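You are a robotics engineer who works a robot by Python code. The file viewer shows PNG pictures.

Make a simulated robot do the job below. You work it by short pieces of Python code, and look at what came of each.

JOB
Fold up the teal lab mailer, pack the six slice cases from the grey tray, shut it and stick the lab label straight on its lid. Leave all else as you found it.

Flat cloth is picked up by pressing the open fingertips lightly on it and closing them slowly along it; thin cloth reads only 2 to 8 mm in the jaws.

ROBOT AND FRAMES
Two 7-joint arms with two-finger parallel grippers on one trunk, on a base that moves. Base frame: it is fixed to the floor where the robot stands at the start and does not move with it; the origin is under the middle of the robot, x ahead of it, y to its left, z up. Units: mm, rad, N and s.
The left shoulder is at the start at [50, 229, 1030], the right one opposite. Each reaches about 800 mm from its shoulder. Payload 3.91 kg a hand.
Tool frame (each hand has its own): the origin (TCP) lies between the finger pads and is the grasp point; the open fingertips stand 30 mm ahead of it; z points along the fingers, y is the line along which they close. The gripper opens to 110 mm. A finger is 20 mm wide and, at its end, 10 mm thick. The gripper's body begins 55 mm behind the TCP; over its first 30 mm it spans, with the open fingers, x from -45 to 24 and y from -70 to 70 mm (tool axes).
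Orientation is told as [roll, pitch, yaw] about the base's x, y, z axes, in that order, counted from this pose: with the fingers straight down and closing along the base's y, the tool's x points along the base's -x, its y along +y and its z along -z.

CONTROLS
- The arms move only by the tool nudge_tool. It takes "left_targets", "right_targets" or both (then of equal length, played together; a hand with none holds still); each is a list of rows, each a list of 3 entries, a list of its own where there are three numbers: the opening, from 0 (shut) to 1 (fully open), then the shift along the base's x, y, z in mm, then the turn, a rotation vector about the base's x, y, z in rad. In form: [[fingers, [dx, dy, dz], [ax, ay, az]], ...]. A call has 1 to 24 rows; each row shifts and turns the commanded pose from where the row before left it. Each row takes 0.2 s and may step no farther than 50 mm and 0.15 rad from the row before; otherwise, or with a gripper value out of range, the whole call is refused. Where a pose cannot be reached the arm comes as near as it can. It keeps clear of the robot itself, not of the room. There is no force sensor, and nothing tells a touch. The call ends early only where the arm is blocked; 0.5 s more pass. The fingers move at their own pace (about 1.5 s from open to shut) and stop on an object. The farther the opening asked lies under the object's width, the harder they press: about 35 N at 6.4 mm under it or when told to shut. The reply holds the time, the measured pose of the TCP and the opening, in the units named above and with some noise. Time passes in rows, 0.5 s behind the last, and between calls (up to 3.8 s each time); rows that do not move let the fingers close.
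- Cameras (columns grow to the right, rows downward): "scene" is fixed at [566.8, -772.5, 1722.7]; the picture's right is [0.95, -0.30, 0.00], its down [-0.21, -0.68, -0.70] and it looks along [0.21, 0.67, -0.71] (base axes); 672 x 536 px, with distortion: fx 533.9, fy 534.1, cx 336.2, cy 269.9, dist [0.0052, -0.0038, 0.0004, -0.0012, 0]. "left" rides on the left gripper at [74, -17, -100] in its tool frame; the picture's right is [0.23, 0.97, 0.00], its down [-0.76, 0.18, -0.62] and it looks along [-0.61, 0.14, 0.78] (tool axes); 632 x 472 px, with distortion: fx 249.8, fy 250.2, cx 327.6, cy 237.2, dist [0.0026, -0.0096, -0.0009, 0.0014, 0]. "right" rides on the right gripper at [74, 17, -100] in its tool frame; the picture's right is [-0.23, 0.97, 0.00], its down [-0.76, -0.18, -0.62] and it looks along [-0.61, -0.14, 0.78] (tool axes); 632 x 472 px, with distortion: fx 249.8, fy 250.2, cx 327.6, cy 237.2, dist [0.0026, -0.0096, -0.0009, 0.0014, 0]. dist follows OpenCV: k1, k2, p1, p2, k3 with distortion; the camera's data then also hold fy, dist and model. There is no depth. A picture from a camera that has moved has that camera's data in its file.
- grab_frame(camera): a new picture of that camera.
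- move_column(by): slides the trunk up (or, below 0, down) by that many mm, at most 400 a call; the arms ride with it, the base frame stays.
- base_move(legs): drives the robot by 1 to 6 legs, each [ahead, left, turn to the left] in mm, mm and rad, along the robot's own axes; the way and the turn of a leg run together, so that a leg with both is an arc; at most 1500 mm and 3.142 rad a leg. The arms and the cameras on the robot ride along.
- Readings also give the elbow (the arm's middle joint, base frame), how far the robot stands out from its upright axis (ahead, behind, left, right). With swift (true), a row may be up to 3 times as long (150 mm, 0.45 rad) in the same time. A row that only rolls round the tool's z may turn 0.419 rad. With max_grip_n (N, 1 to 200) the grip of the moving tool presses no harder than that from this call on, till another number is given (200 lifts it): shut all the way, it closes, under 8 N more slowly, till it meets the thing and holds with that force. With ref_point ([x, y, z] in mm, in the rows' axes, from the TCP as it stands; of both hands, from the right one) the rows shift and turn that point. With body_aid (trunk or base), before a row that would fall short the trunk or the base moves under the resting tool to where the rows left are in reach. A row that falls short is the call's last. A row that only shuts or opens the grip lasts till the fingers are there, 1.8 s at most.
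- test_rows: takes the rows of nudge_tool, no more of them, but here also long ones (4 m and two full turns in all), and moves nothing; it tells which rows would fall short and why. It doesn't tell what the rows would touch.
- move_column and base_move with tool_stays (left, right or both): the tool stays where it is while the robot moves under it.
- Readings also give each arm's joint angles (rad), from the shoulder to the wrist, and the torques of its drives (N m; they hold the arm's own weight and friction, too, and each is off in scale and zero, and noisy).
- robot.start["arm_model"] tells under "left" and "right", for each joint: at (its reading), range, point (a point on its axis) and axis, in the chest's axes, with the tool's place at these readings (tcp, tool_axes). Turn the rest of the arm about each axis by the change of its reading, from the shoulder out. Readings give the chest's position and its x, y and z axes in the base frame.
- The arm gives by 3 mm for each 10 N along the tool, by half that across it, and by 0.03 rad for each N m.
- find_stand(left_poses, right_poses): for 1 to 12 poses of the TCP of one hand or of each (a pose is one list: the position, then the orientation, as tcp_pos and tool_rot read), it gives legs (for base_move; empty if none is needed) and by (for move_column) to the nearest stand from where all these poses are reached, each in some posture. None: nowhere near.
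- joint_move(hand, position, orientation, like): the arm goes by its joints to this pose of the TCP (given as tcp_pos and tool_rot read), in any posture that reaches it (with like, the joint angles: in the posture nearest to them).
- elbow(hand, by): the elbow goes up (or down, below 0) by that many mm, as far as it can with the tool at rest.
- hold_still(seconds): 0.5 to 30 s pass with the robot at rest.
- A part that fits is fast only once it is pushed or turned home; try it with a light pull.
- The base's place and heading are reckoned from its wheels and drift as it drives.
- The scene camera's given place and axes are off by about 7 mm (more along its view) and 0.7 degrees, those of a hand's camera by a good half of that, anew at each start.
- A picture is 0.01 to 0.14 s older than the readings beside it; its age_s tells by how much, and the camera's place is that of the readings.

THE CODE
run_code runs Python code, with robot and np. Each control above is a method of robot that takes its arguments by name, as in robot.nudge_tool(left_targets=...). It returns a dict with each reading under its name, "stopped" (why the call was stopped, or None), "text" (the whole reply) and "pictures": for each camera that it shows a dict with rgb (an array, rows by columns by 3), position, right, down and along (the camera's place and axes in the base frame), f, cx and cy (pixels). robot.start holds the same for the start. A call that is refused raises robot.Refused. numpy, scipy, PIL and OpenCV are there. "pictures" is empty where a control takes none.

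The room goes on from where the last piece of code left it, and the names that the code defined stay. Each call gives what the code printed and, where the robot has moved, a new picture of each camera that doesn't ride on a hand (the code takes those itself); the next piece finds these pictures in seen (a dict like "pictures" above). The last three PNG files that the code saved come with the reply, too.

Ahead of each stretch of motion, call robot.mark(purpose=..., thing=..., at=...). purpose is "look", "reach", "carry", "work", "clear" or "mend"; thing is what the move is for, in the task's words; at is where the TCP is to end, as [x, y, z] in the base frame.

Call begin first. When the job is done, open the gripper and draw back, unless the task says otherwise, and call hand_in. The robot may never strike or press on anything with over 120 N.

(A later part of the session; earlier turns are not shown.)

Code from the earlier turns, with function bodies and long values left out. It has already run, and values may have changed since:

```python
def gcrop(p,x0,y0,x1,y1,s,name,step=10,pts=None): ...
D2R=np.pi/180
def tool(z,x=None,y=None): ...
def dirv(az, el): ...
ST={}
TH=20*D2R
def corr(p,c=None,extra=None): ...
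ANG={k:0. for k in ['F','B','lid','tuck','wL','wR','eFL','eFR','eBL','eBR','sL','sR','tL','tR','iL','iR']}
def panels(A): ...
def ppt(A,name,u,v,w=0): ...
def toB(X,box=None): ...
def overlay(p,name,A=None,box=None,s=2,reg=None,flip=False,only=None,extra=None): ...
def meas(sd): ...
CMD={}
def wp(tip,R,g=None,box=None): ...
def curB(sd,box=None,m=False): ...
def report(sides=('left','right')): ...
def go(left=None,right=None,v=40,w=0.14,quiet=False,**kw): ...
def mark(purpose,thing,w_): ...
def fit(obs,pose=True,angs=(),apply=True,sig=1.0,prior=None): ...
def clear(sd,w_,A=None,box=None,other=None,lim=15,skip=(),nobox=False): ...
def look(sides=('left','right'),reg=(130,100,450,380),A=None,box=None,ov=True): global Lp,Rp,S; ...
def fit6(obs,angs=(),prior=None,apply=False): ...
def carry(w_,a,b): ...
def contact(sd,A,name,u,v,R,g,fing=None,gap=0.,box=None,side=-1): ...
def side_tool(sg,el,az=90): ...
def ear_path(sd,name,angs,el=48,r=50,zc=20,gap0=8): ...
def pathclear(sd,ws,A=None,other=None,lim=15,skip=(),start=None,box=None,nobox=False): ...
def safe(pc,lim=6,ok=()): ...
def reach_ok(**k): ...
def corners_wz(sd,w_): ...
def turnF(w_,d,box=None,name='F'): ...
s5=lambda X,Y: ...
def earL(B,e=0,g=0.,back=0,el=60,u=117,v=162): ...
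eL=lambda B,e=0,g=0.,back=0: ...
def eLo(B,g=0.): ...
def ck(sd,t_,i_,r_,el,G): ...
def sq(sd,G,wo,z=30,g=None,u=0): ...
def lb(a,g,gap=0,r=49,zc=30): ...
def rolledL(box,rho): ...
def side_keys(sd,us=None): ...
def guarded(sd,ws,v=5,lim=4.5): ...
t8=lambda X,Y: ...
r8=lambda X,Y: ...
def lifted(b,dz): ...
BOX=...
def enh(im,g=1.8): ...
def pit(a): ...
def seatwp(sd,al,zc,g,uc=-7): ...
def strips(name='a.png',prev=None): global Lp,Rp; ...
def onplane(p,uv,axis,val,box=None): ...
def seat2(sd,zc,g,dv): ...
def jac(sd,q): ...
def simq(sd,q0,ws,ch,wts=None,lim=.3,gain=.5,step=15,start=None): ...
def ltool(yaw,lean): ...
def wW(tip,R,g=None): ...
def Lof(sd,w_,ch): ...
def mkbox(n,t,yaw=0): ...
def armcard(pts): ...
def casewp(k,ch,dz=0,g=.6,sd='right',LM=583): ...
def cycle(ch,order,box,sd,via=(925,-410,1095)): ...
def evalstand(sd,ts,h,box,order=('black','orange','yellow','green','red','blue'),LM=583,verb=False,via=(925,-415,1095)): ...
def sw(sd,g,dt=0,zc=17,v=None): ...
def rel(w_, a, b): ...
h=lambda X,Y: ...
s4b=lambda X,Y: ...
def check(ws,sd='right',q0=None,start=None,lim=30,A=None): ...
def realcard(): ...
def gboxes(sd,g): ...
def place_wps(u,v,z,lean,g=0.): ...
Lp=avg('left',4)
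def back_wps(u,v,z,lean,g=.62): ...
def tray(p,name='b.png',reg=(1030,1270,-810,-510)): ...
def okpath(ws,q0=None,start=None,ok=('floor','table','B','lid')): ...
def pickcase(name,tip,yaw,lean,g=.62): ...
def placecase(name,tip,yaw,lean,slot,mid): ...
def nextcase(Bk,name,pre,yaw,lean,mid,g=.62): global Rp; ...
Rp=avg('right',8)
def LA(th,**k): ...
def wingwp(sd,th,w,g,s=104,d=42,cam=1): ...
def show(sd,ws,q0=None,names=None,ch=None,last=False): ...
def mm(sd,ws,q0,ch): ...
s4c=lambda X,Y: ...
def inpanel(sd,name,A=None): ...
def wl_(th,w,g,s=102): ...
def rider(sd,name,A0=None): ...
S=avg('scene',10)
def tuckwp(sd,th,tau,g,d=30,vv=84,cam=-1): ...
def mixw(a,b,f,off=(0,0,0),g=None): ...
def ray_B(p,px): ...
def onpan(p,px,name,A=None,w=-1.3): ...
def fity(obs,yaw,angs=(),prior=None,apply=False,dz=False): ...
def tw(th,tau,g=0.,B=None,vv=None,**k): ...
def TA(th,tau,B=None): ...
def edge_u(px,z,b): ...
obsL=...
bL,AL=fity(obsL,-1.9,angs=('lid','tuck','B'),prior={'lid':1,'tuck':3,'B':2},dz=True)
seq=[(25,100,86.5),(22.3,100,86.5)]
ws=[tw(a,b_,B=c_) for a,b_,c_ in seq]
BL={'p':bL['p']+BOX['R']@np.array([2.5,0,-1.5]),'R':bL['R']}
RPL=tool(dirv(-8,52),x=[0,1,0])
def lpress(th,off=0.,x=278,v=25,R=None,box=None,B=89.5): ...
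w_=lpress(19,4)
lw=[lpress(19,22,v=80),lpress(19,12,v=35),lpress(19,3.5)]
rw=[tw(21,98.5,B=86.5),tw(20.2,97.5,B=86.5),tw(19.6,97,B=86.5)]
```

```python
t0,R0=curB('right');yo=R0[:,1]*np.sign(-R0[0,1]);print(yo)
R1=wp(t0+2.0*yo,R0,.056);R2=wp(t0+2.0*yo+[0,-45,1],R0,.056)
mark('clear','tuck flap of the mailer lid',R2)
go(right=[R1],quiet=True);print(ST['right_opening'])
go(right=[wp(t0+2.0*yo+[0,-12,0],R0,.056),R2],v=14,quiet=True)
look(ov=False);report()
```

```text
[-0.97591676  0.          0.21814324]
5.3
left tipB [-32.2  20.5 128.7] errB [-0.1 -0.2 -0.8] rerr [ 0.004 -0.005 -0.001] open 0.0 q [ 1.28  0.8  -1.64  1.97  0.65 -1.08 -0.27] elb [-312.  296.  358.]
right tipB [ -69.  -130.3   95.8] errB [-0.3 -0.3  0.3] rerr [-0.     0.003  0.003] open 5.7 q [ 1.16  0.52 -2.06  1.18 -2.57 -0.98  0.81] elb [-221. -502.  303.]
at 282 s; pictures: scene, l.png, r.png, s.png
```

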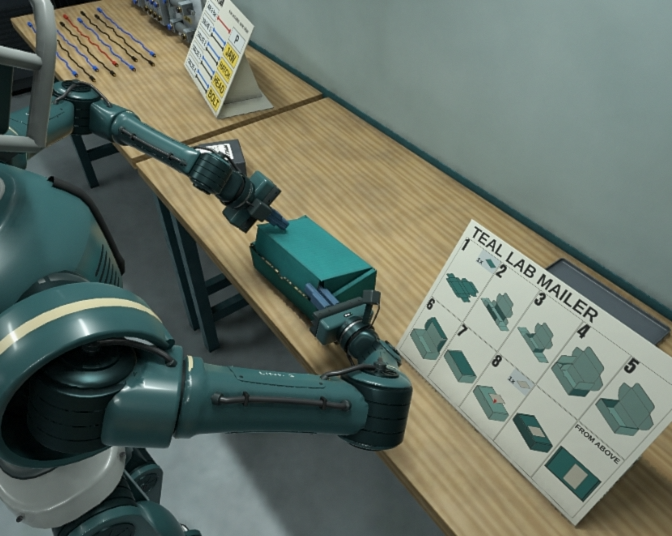

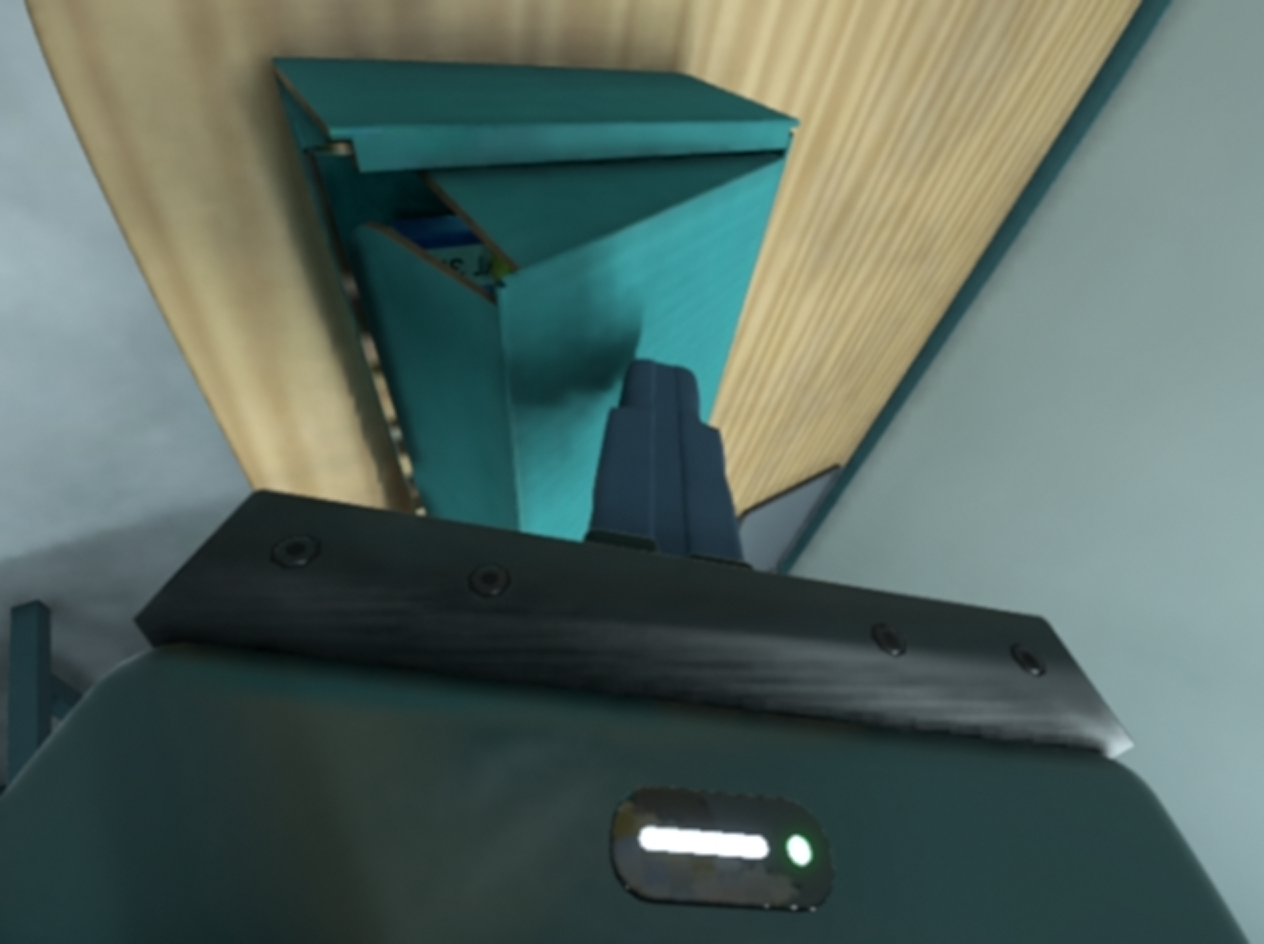

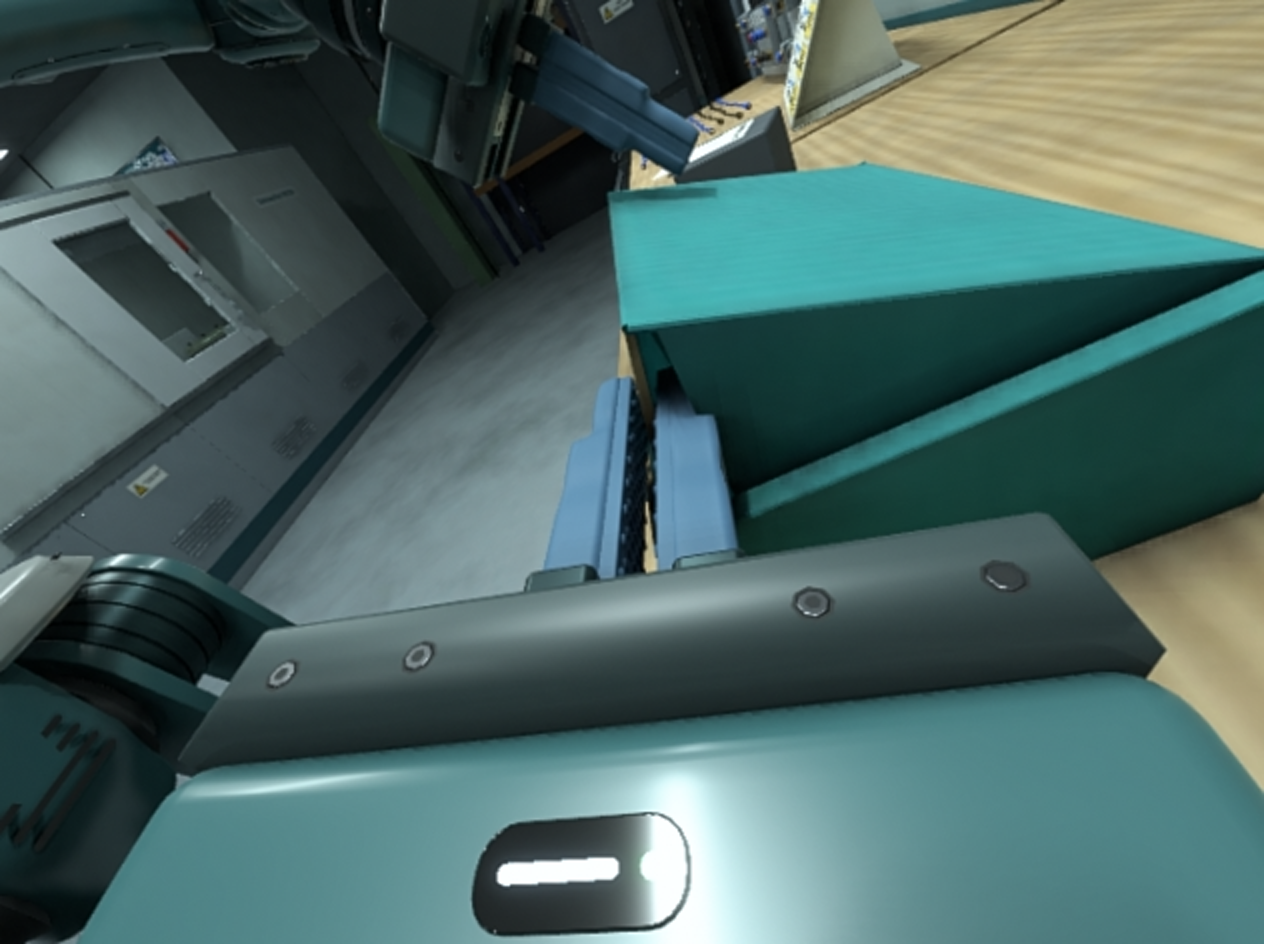

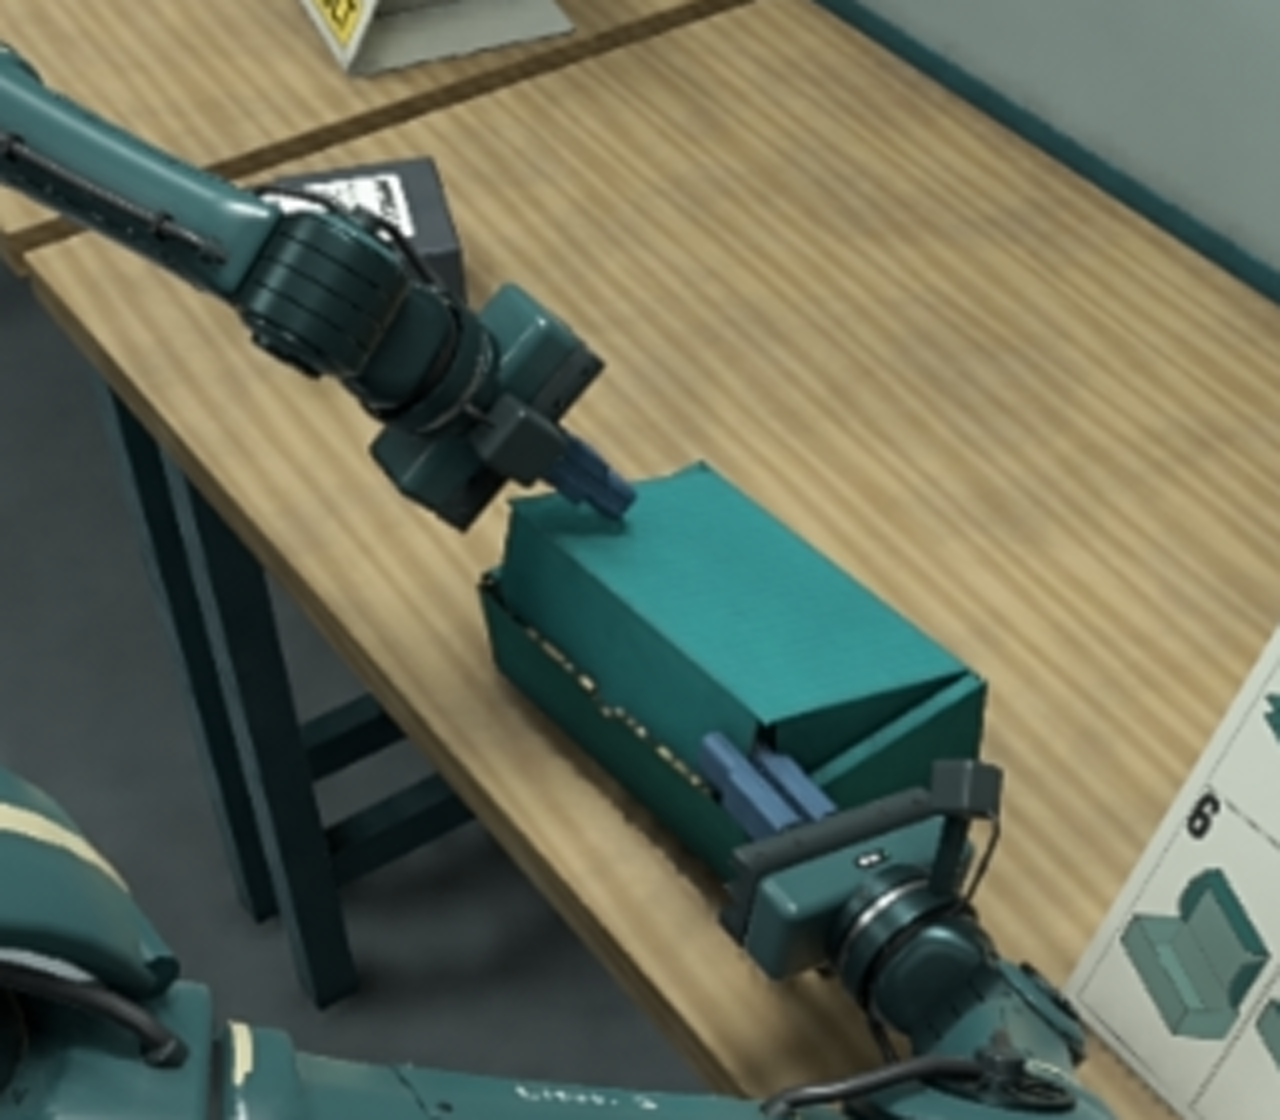

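```python
gcrop(Lp,125,15,275,165,6,'a.png');gcrop(Lp,320,20,420,100,8,'b.png');gcrop(Rp,290,80,450,290,5,'c.png')
```

```text
at 282 s; pictures: a.png, b.png, c.png
```

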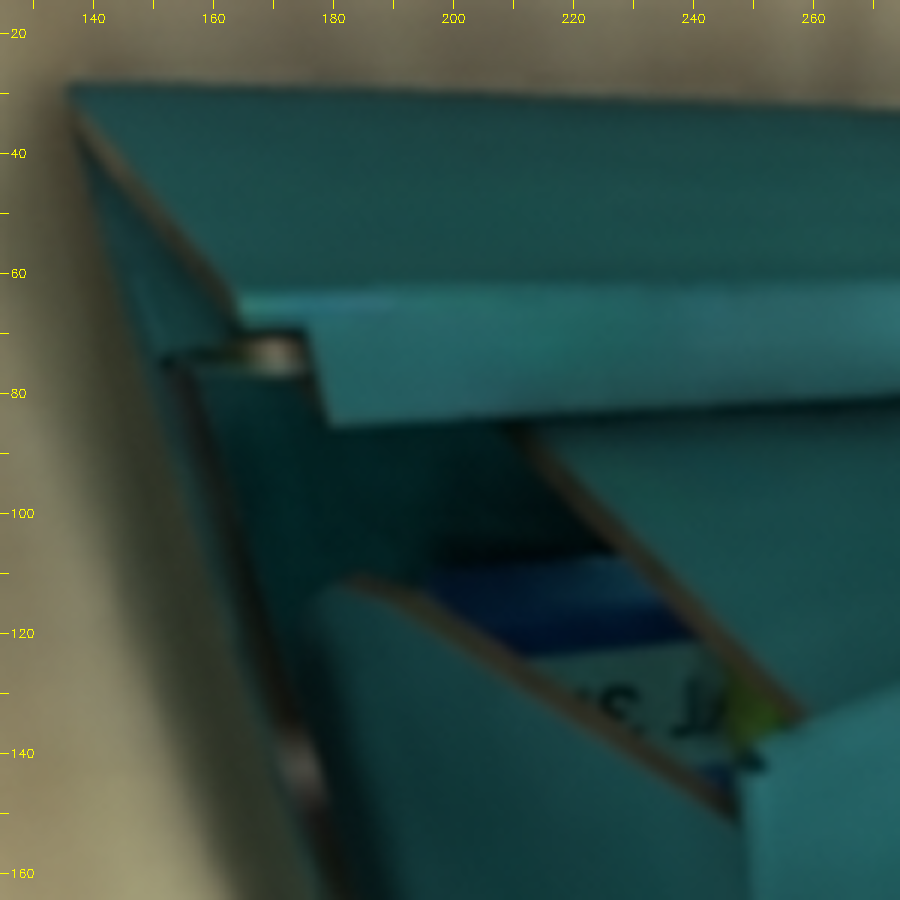

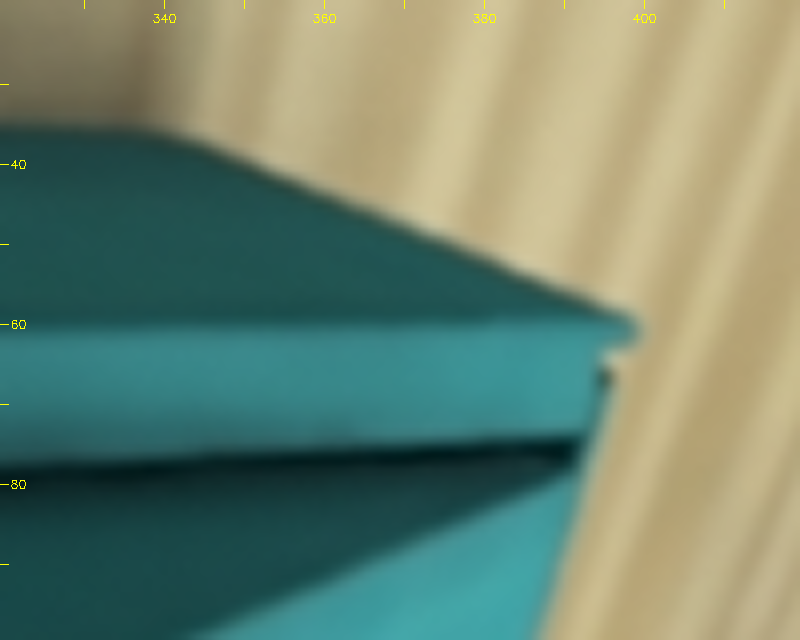

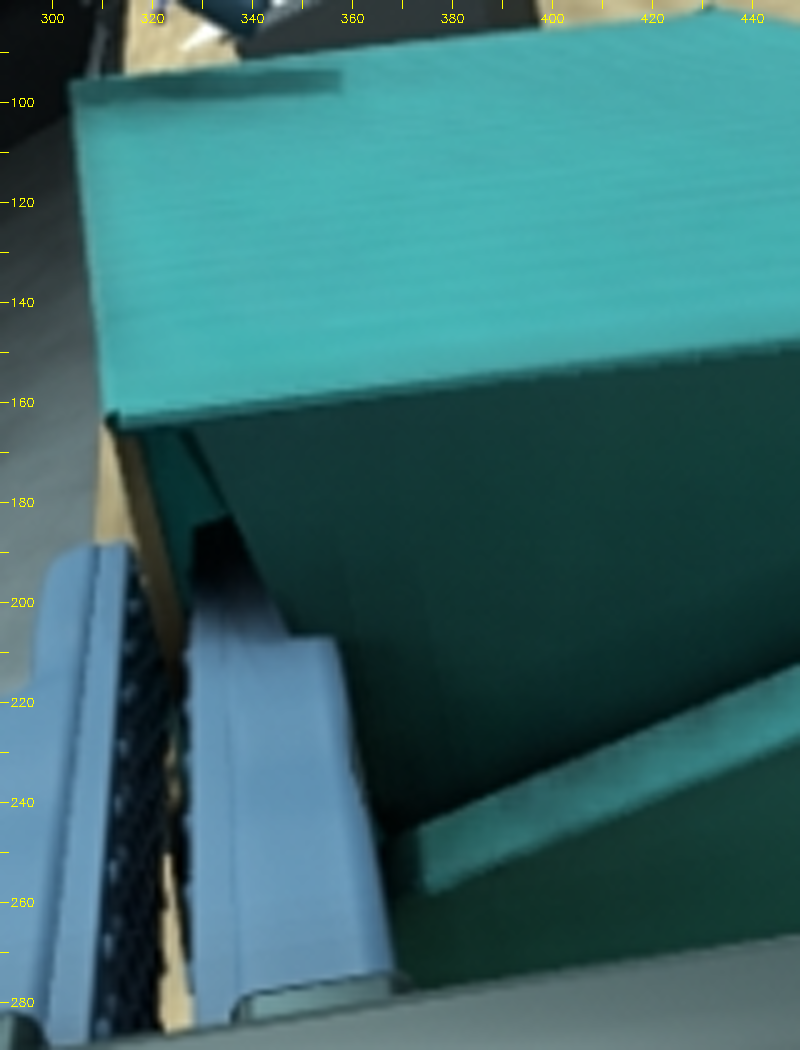

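```python
obsL=[(Lp,'floor',(-77,119.8,-1.3),(135.5,28.5)),(Lp,'sL',(-77,190.5,-1.3),(164,64)),(Lp,'sL',(77,190.5,-1.3),(399.5,59.5)),(Lp,'floor',(77,119.8,-1.3),(341,36)),(Lp,'lid',(298,108,-1.3),(250,138)),(Lp,'F',(-147.5,116,-1.3),(151.5,74))]
obsR=[(Rp,'lid',(298,-108,-1.3),(311,162)),(Rp,'lid',(298,108,-1.3),(304,96)),(Rp,'sL',(77,190.5,-1.3),(431,81)),(Rp,'tR',(-74,-189.5,-1.3),(375,258))]
ANG.update(TA(19.3,97,89.5))
b,A=fit(obsL+obsR,angs=('lid','B','F'),prior={'B':1,'F':2},apply=True)
yaw=(np.arctan2(BOX['R'][1,0],BOX['R'][0,0])-TH)/D2R
bL,AL=fity(obsL,yaw,angs=('lid','F'),prior={'F':2,'lid':2},dz=True)
bR,AR=fity(obsR,yaw,angs=('lid',),prior={'lid':2},dz=True)
overlay(Lp,'l.png',AL,bL);overlay(Rp,'r.png',AR,bR);overlay(S,'s.png',s=4,reg=(130,100,450,380))
report()
```

```text
res [[-0.3, -2.6], [3.5, -0.1], [0.7, -1.2], [-1.5, -3.1], [-0.3, 3.7], [0.1, -0.0], [2.4, 0.4], [-0.6, -0.1], [0.4, -0.9], [-28.8, 10.5]]
box W [ 745.9 -235.3  859.3] yaw 4.48 {'lid': np.float64(68.8), 'B': np.float64(90.9), 'F': np.float64(84.5)}
res [[-0.1, -2.2], [3.7, 0.3], [0.0, -1.0], [-1.9, -2.9], [-1.0, 3.4], [0.0, 0.3]]
box W [ 746.1 -235.7  858.6] shiftB [ 0.1 -0.3 -0.7] {'lid': 68.9, 'F': 84.4} theta 20.2
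res [[4.6, -0.7], [0.4, 0.9], [-0.9, -2.0], [-28.7, 1.5]]
box W [ 746.7 -229.2  859.5] shiftB [1.2 6.1 0.2] {'lid': 69.7} theta 19.4
left tipB [-20.2  65.4 128.7] errB [-0.1 -0.2 -0.8] rerr [ 0.003 -0.005 -0.001] open 0.0 q [ 1.28  0.8  -1.64  1.97  0.65 -1.08 -0.27] elb [-268.  371.  358.]
right tipB [-73.5 -80.4  95.8] errB [-0.3 -0.2  0.3] rerr [0.    0.003 0.003] open 5.7 q [ 1.16  0.52 -2.06  1.18 -2.57 -0.98  0.81] elb [-266. -433.  303.]
at 282 s; pictures: l.png, r.png, s.png
```

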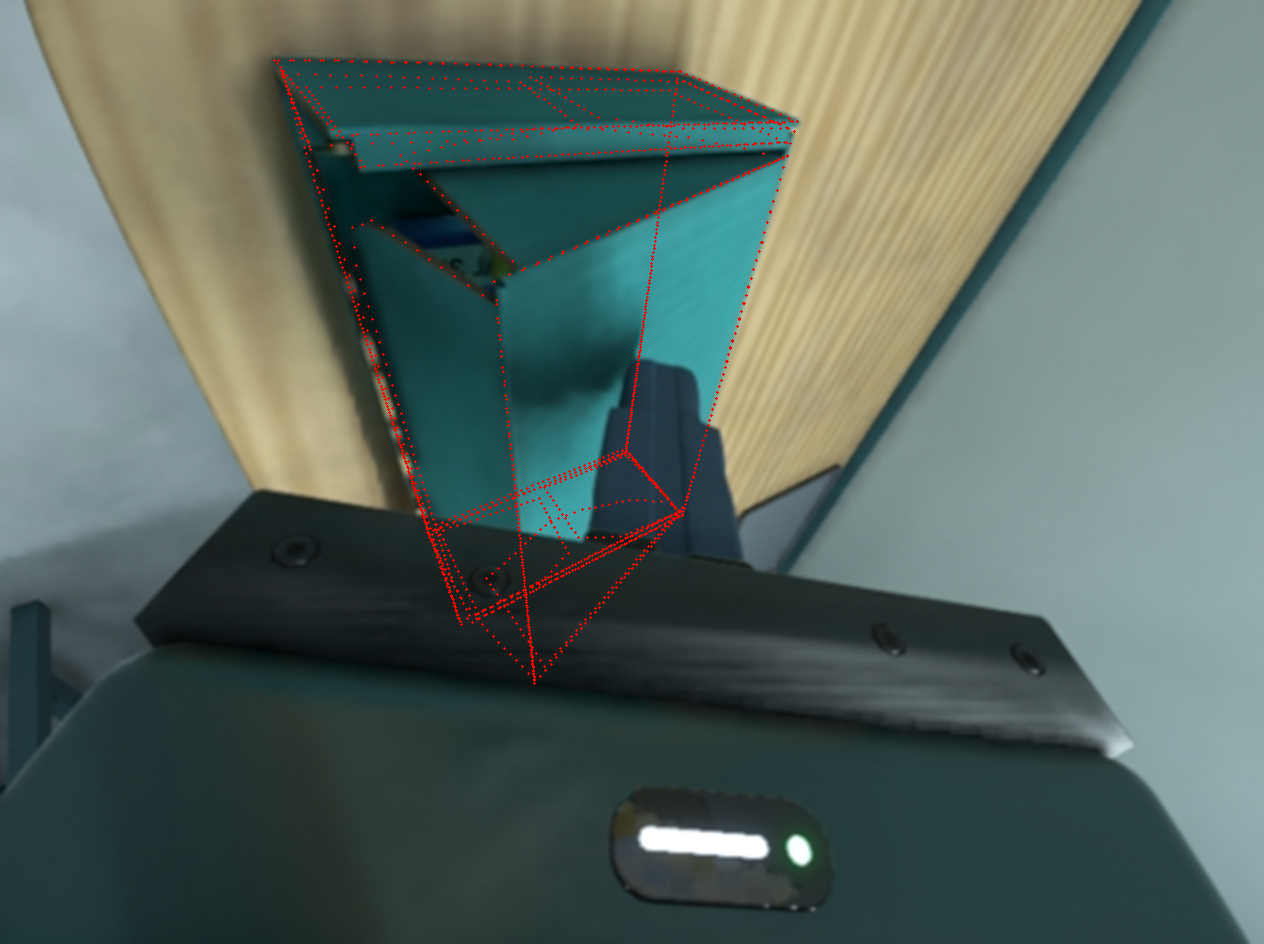

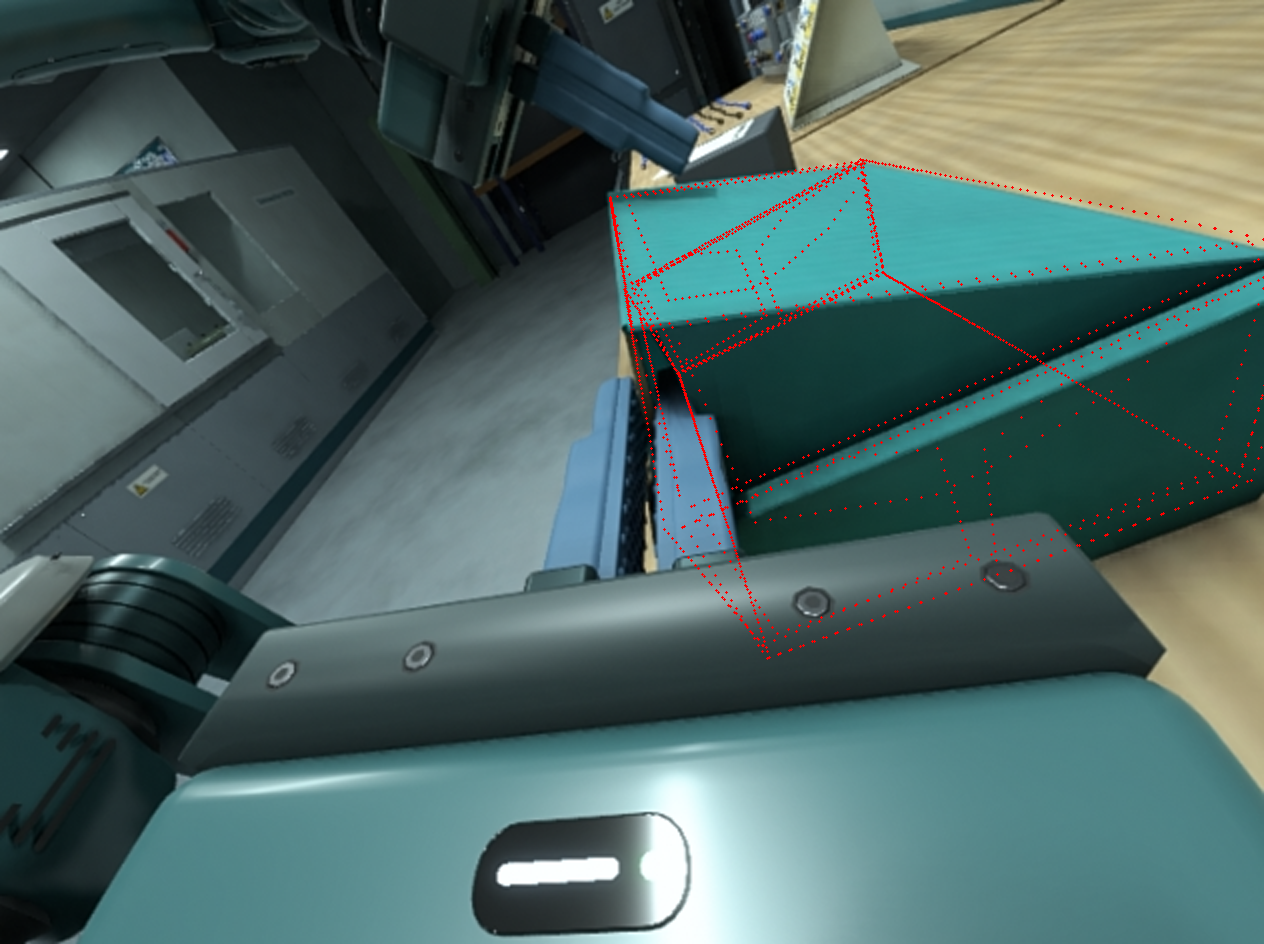

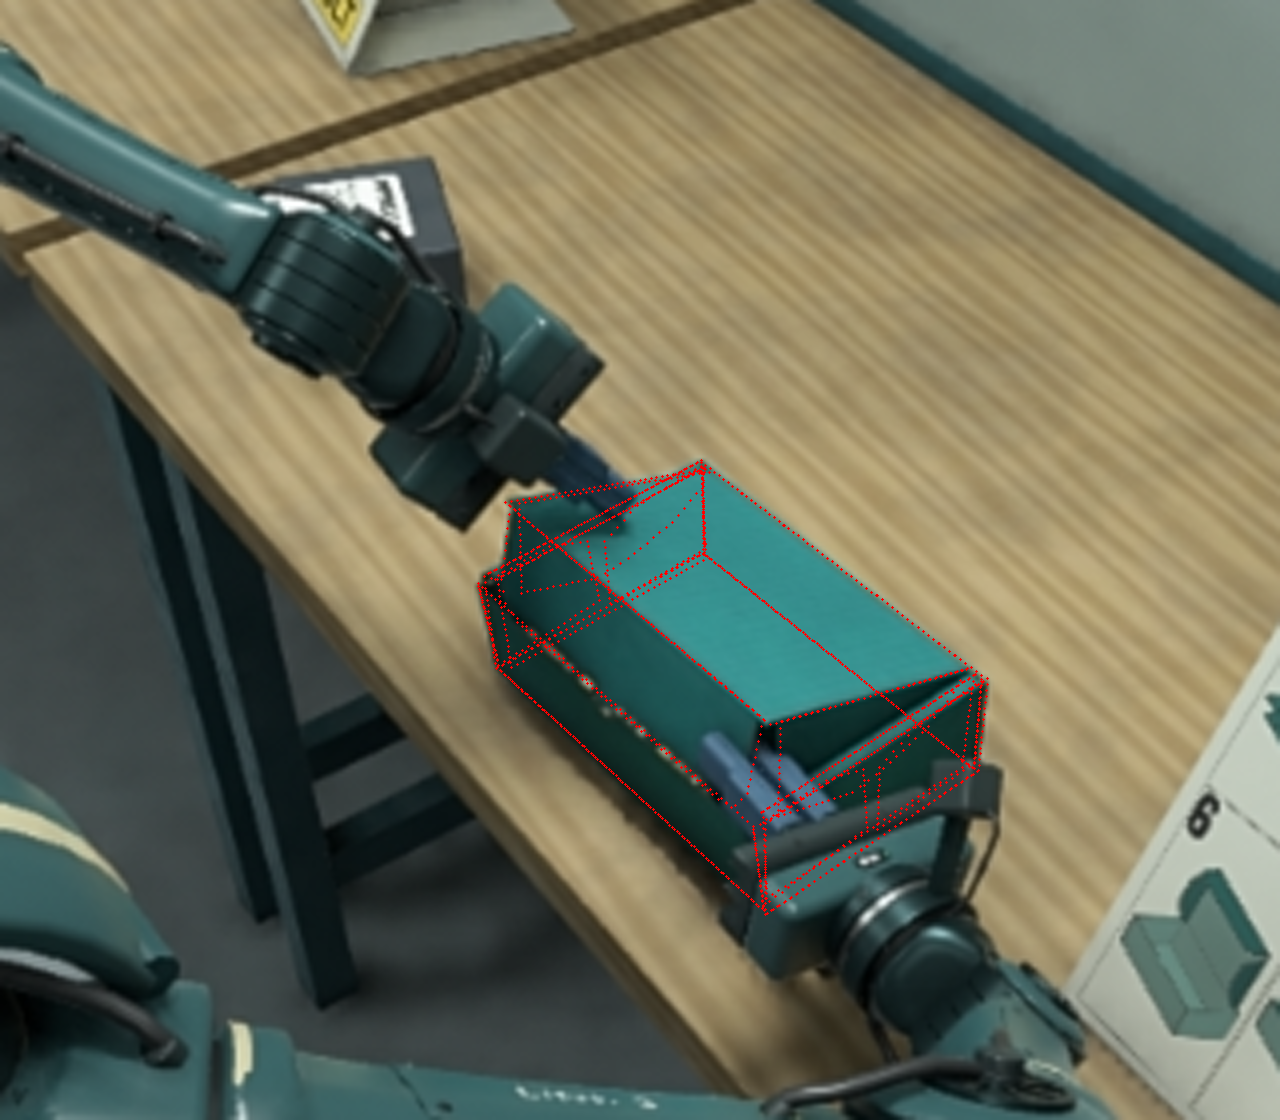

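```python
RPL=tool(dirv(-12,60),x=[0.2,1,0]);print(RPL.round(2))
RPL=tool(dirv(-12,60),x=np.cross([0,0,1],dirv(-12,0)))
ws=[wp([-28,105,130],RPL,0),wp([-38,126,112],RPL,0),wp([-42,122.5,84],RPL,0)]
print(pathclear('left',ws,lim=20));show('left',ws)
e=meas('left')[0]-CMD['left'][0];CMD['left'][0]=CMD['left'][0]+e
mark('mend','mailer, to hold it while the wedged finger is drawn out',wp([-42,122.5,74],RPL,0))
go(left=ws,v=22,quiet=True);report(('left',));print(ST['left_joint torques'])
go(left=[wp([-42,122.5,73.5],RPL,0)],v=5,quiet=True);report(('left',));print(ST['left_joint torques'])
look(sides=('left',),ov=False)
```

```text
[[ 0.2   0.85  0.49]
 [ 0.98 -0.17 -0.1 ]
 [-0.01  0.5  -0.87]]
{'lid': (-1, 'f-', '3/7'), 'wL': (1, 'f-', '3/7'), 'tuck': (12, 'F+', '6/7'), 'eFL': (8, 'f-', '6/7'), 'sL': (6, 'f-', '6/7'), 'tL': (6, 'f-', '6/7'), 'iL': (7, 'f-', '6/7')}
l 0 [ 1.36  0.87 -1.66  1.94  0.89 -1.1  -0.49] m 0.55 err 0 card 411 elb [ 439.  129. 1237.] wrist rel [ 411.  199. -104.]
l 1 [ 1.33  0.93 -1.68  1.97  0.85 -1.05 -0.5 ] m 0.55 err 0 card 440 elb [ 422.  142. 1233.] wrist rel [ 401.  219. -122.]
l 2 [ 1.27  0.91 -1.7   1.94  0.77 -1.02 -0.46] m 0.57 err 0 card 431 elb [ 425.  137. 1220.] wrist rel [ 397.  216. -150.]
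left tipB [-43.  123.4  84. ] errB [-1.  1.  0.] rerr [-0.002  0.    -0.   ] open 0.0 q [ 1.28  0.91 -1.71  1.94  0.77 -1.01 -0.46] elb [-291.  396.  363.]
[14.08, 0.71, 4.04, 0.75, -0.34, 0.3, 0.01]
left tipB [-42.3 121.4  78.5] errB [-0.5 -1.   4.9] rerr [-0.004 -0.007 -0.   ] open 0.0 q [ 1.26  0.91 -1.71  1.93  0.75 -1.   -0.45] elb [-291.  393.  356.]
[10.19, 0.68, 2.53, 0.25, -0.03, 0.21, -0.02]
at 284 s; pictures: scene, l.png, s.png
```

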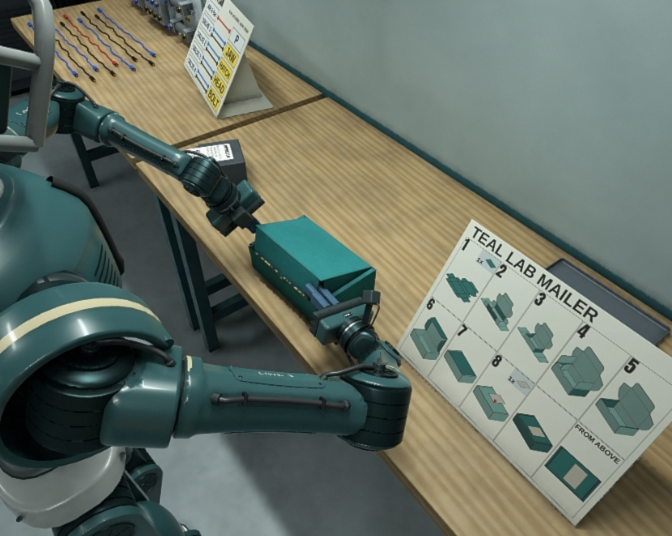

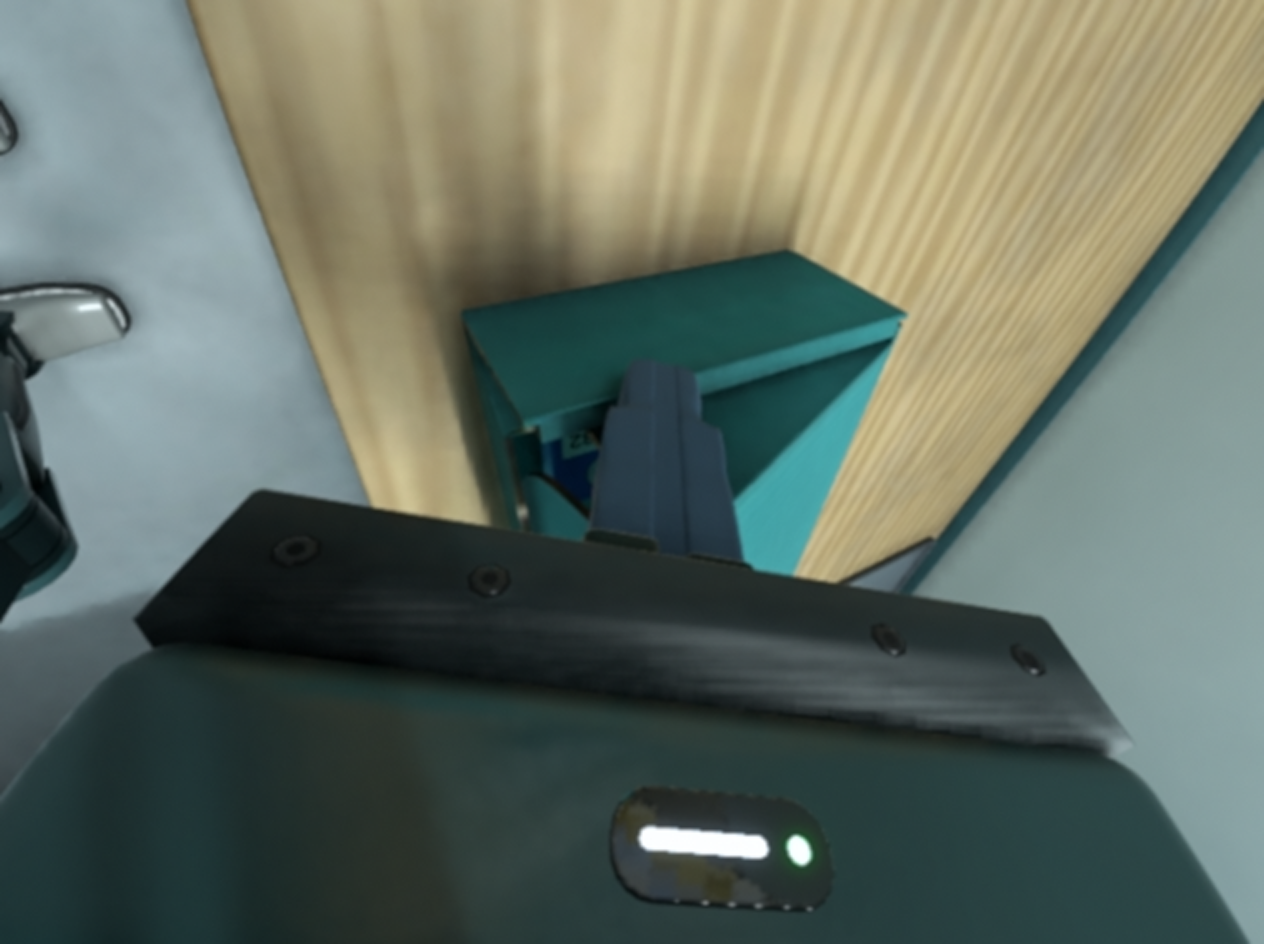

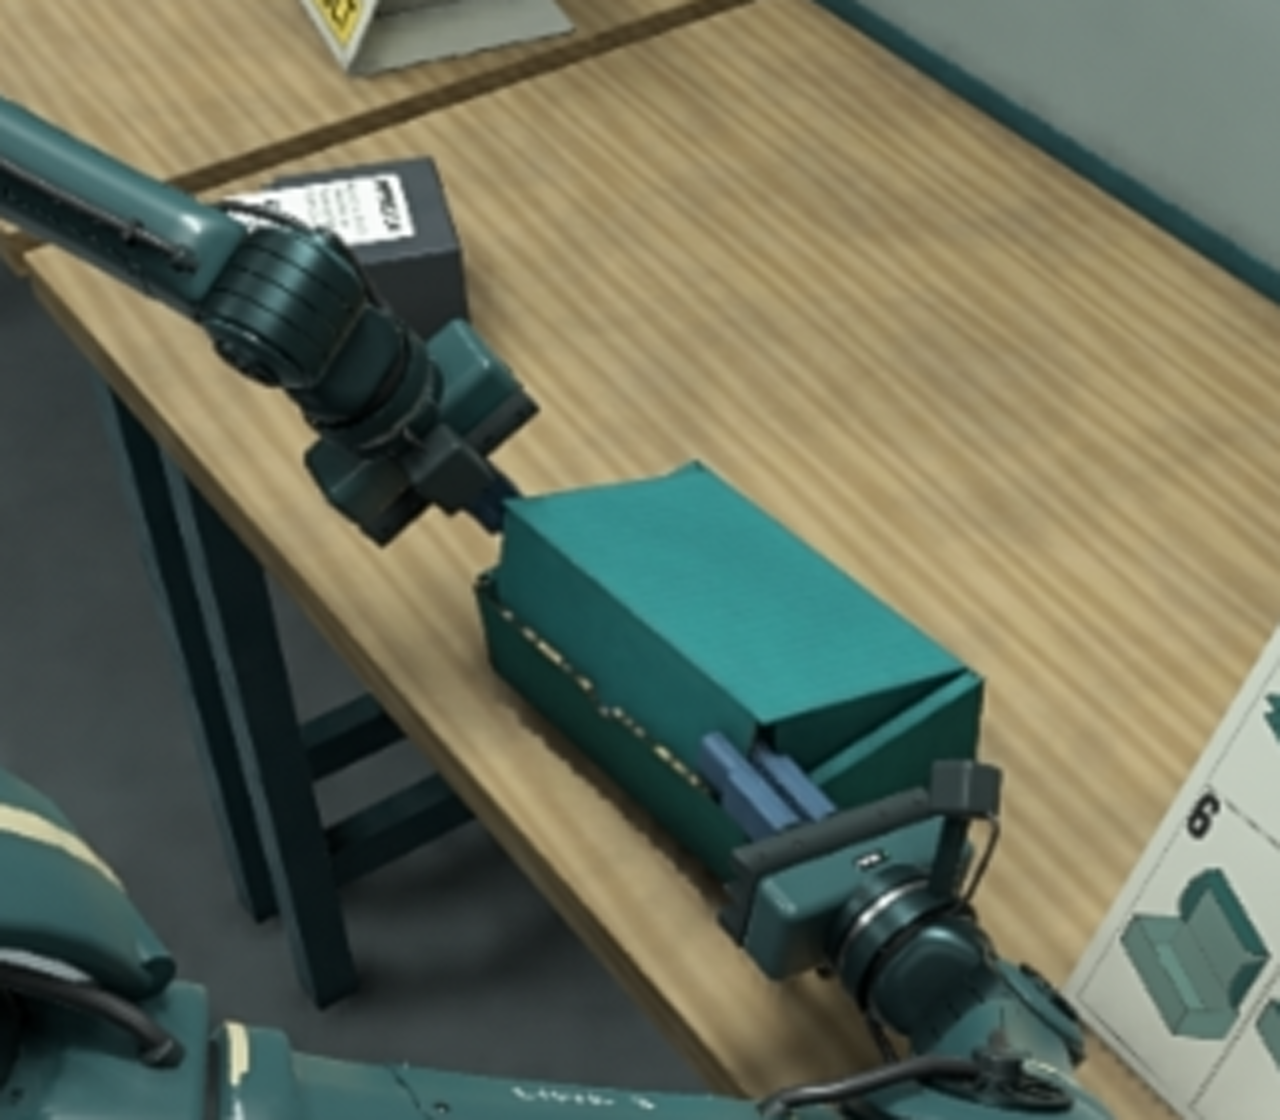

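```python
t0,R0=curB('right')
R1=wp(t0-12*R0[:,2]+[0,0,-2],R0,.056)
mark('mend','right finger wedged behind the tuck flap',R1)
print(ST['right_joint torques'])
go(right=[R1],v=5,quiet=True);report();print(ST['right_joint torques'])
look(ov=False);gcrop(Rp,290,80,450,290,5,'r.png')
```

```text
[10.87, 0.78, 4.81, 1.32, 0.28, -1.05, -0.06]
left tipB [-42.3 120.1  78.1] errB [-0.4 -2.1  4.5] rerr [-0.008 -0.006 -0.002] open 0.0 q [ 1.26  0.91 -1.71  1.93  0.75 -0.99 -0.45] elb [-291.  394.  362.]
right tipB [-75.9 -93.4  93.3] errB [-1.5 -1.3 -0.2] rerr [-0.001  0.001  0.001] open 5.4 q [ 1.16  0.53 -2.07  1.17 -2.58 -1.01  0.81] elb [-271. -440.  304.]
[12.22, 2.51, 5.42, 0.86, 0.57, -0.68, 0.01]
at 285 s; pictures: scene, l.png, s.png, r.png
```

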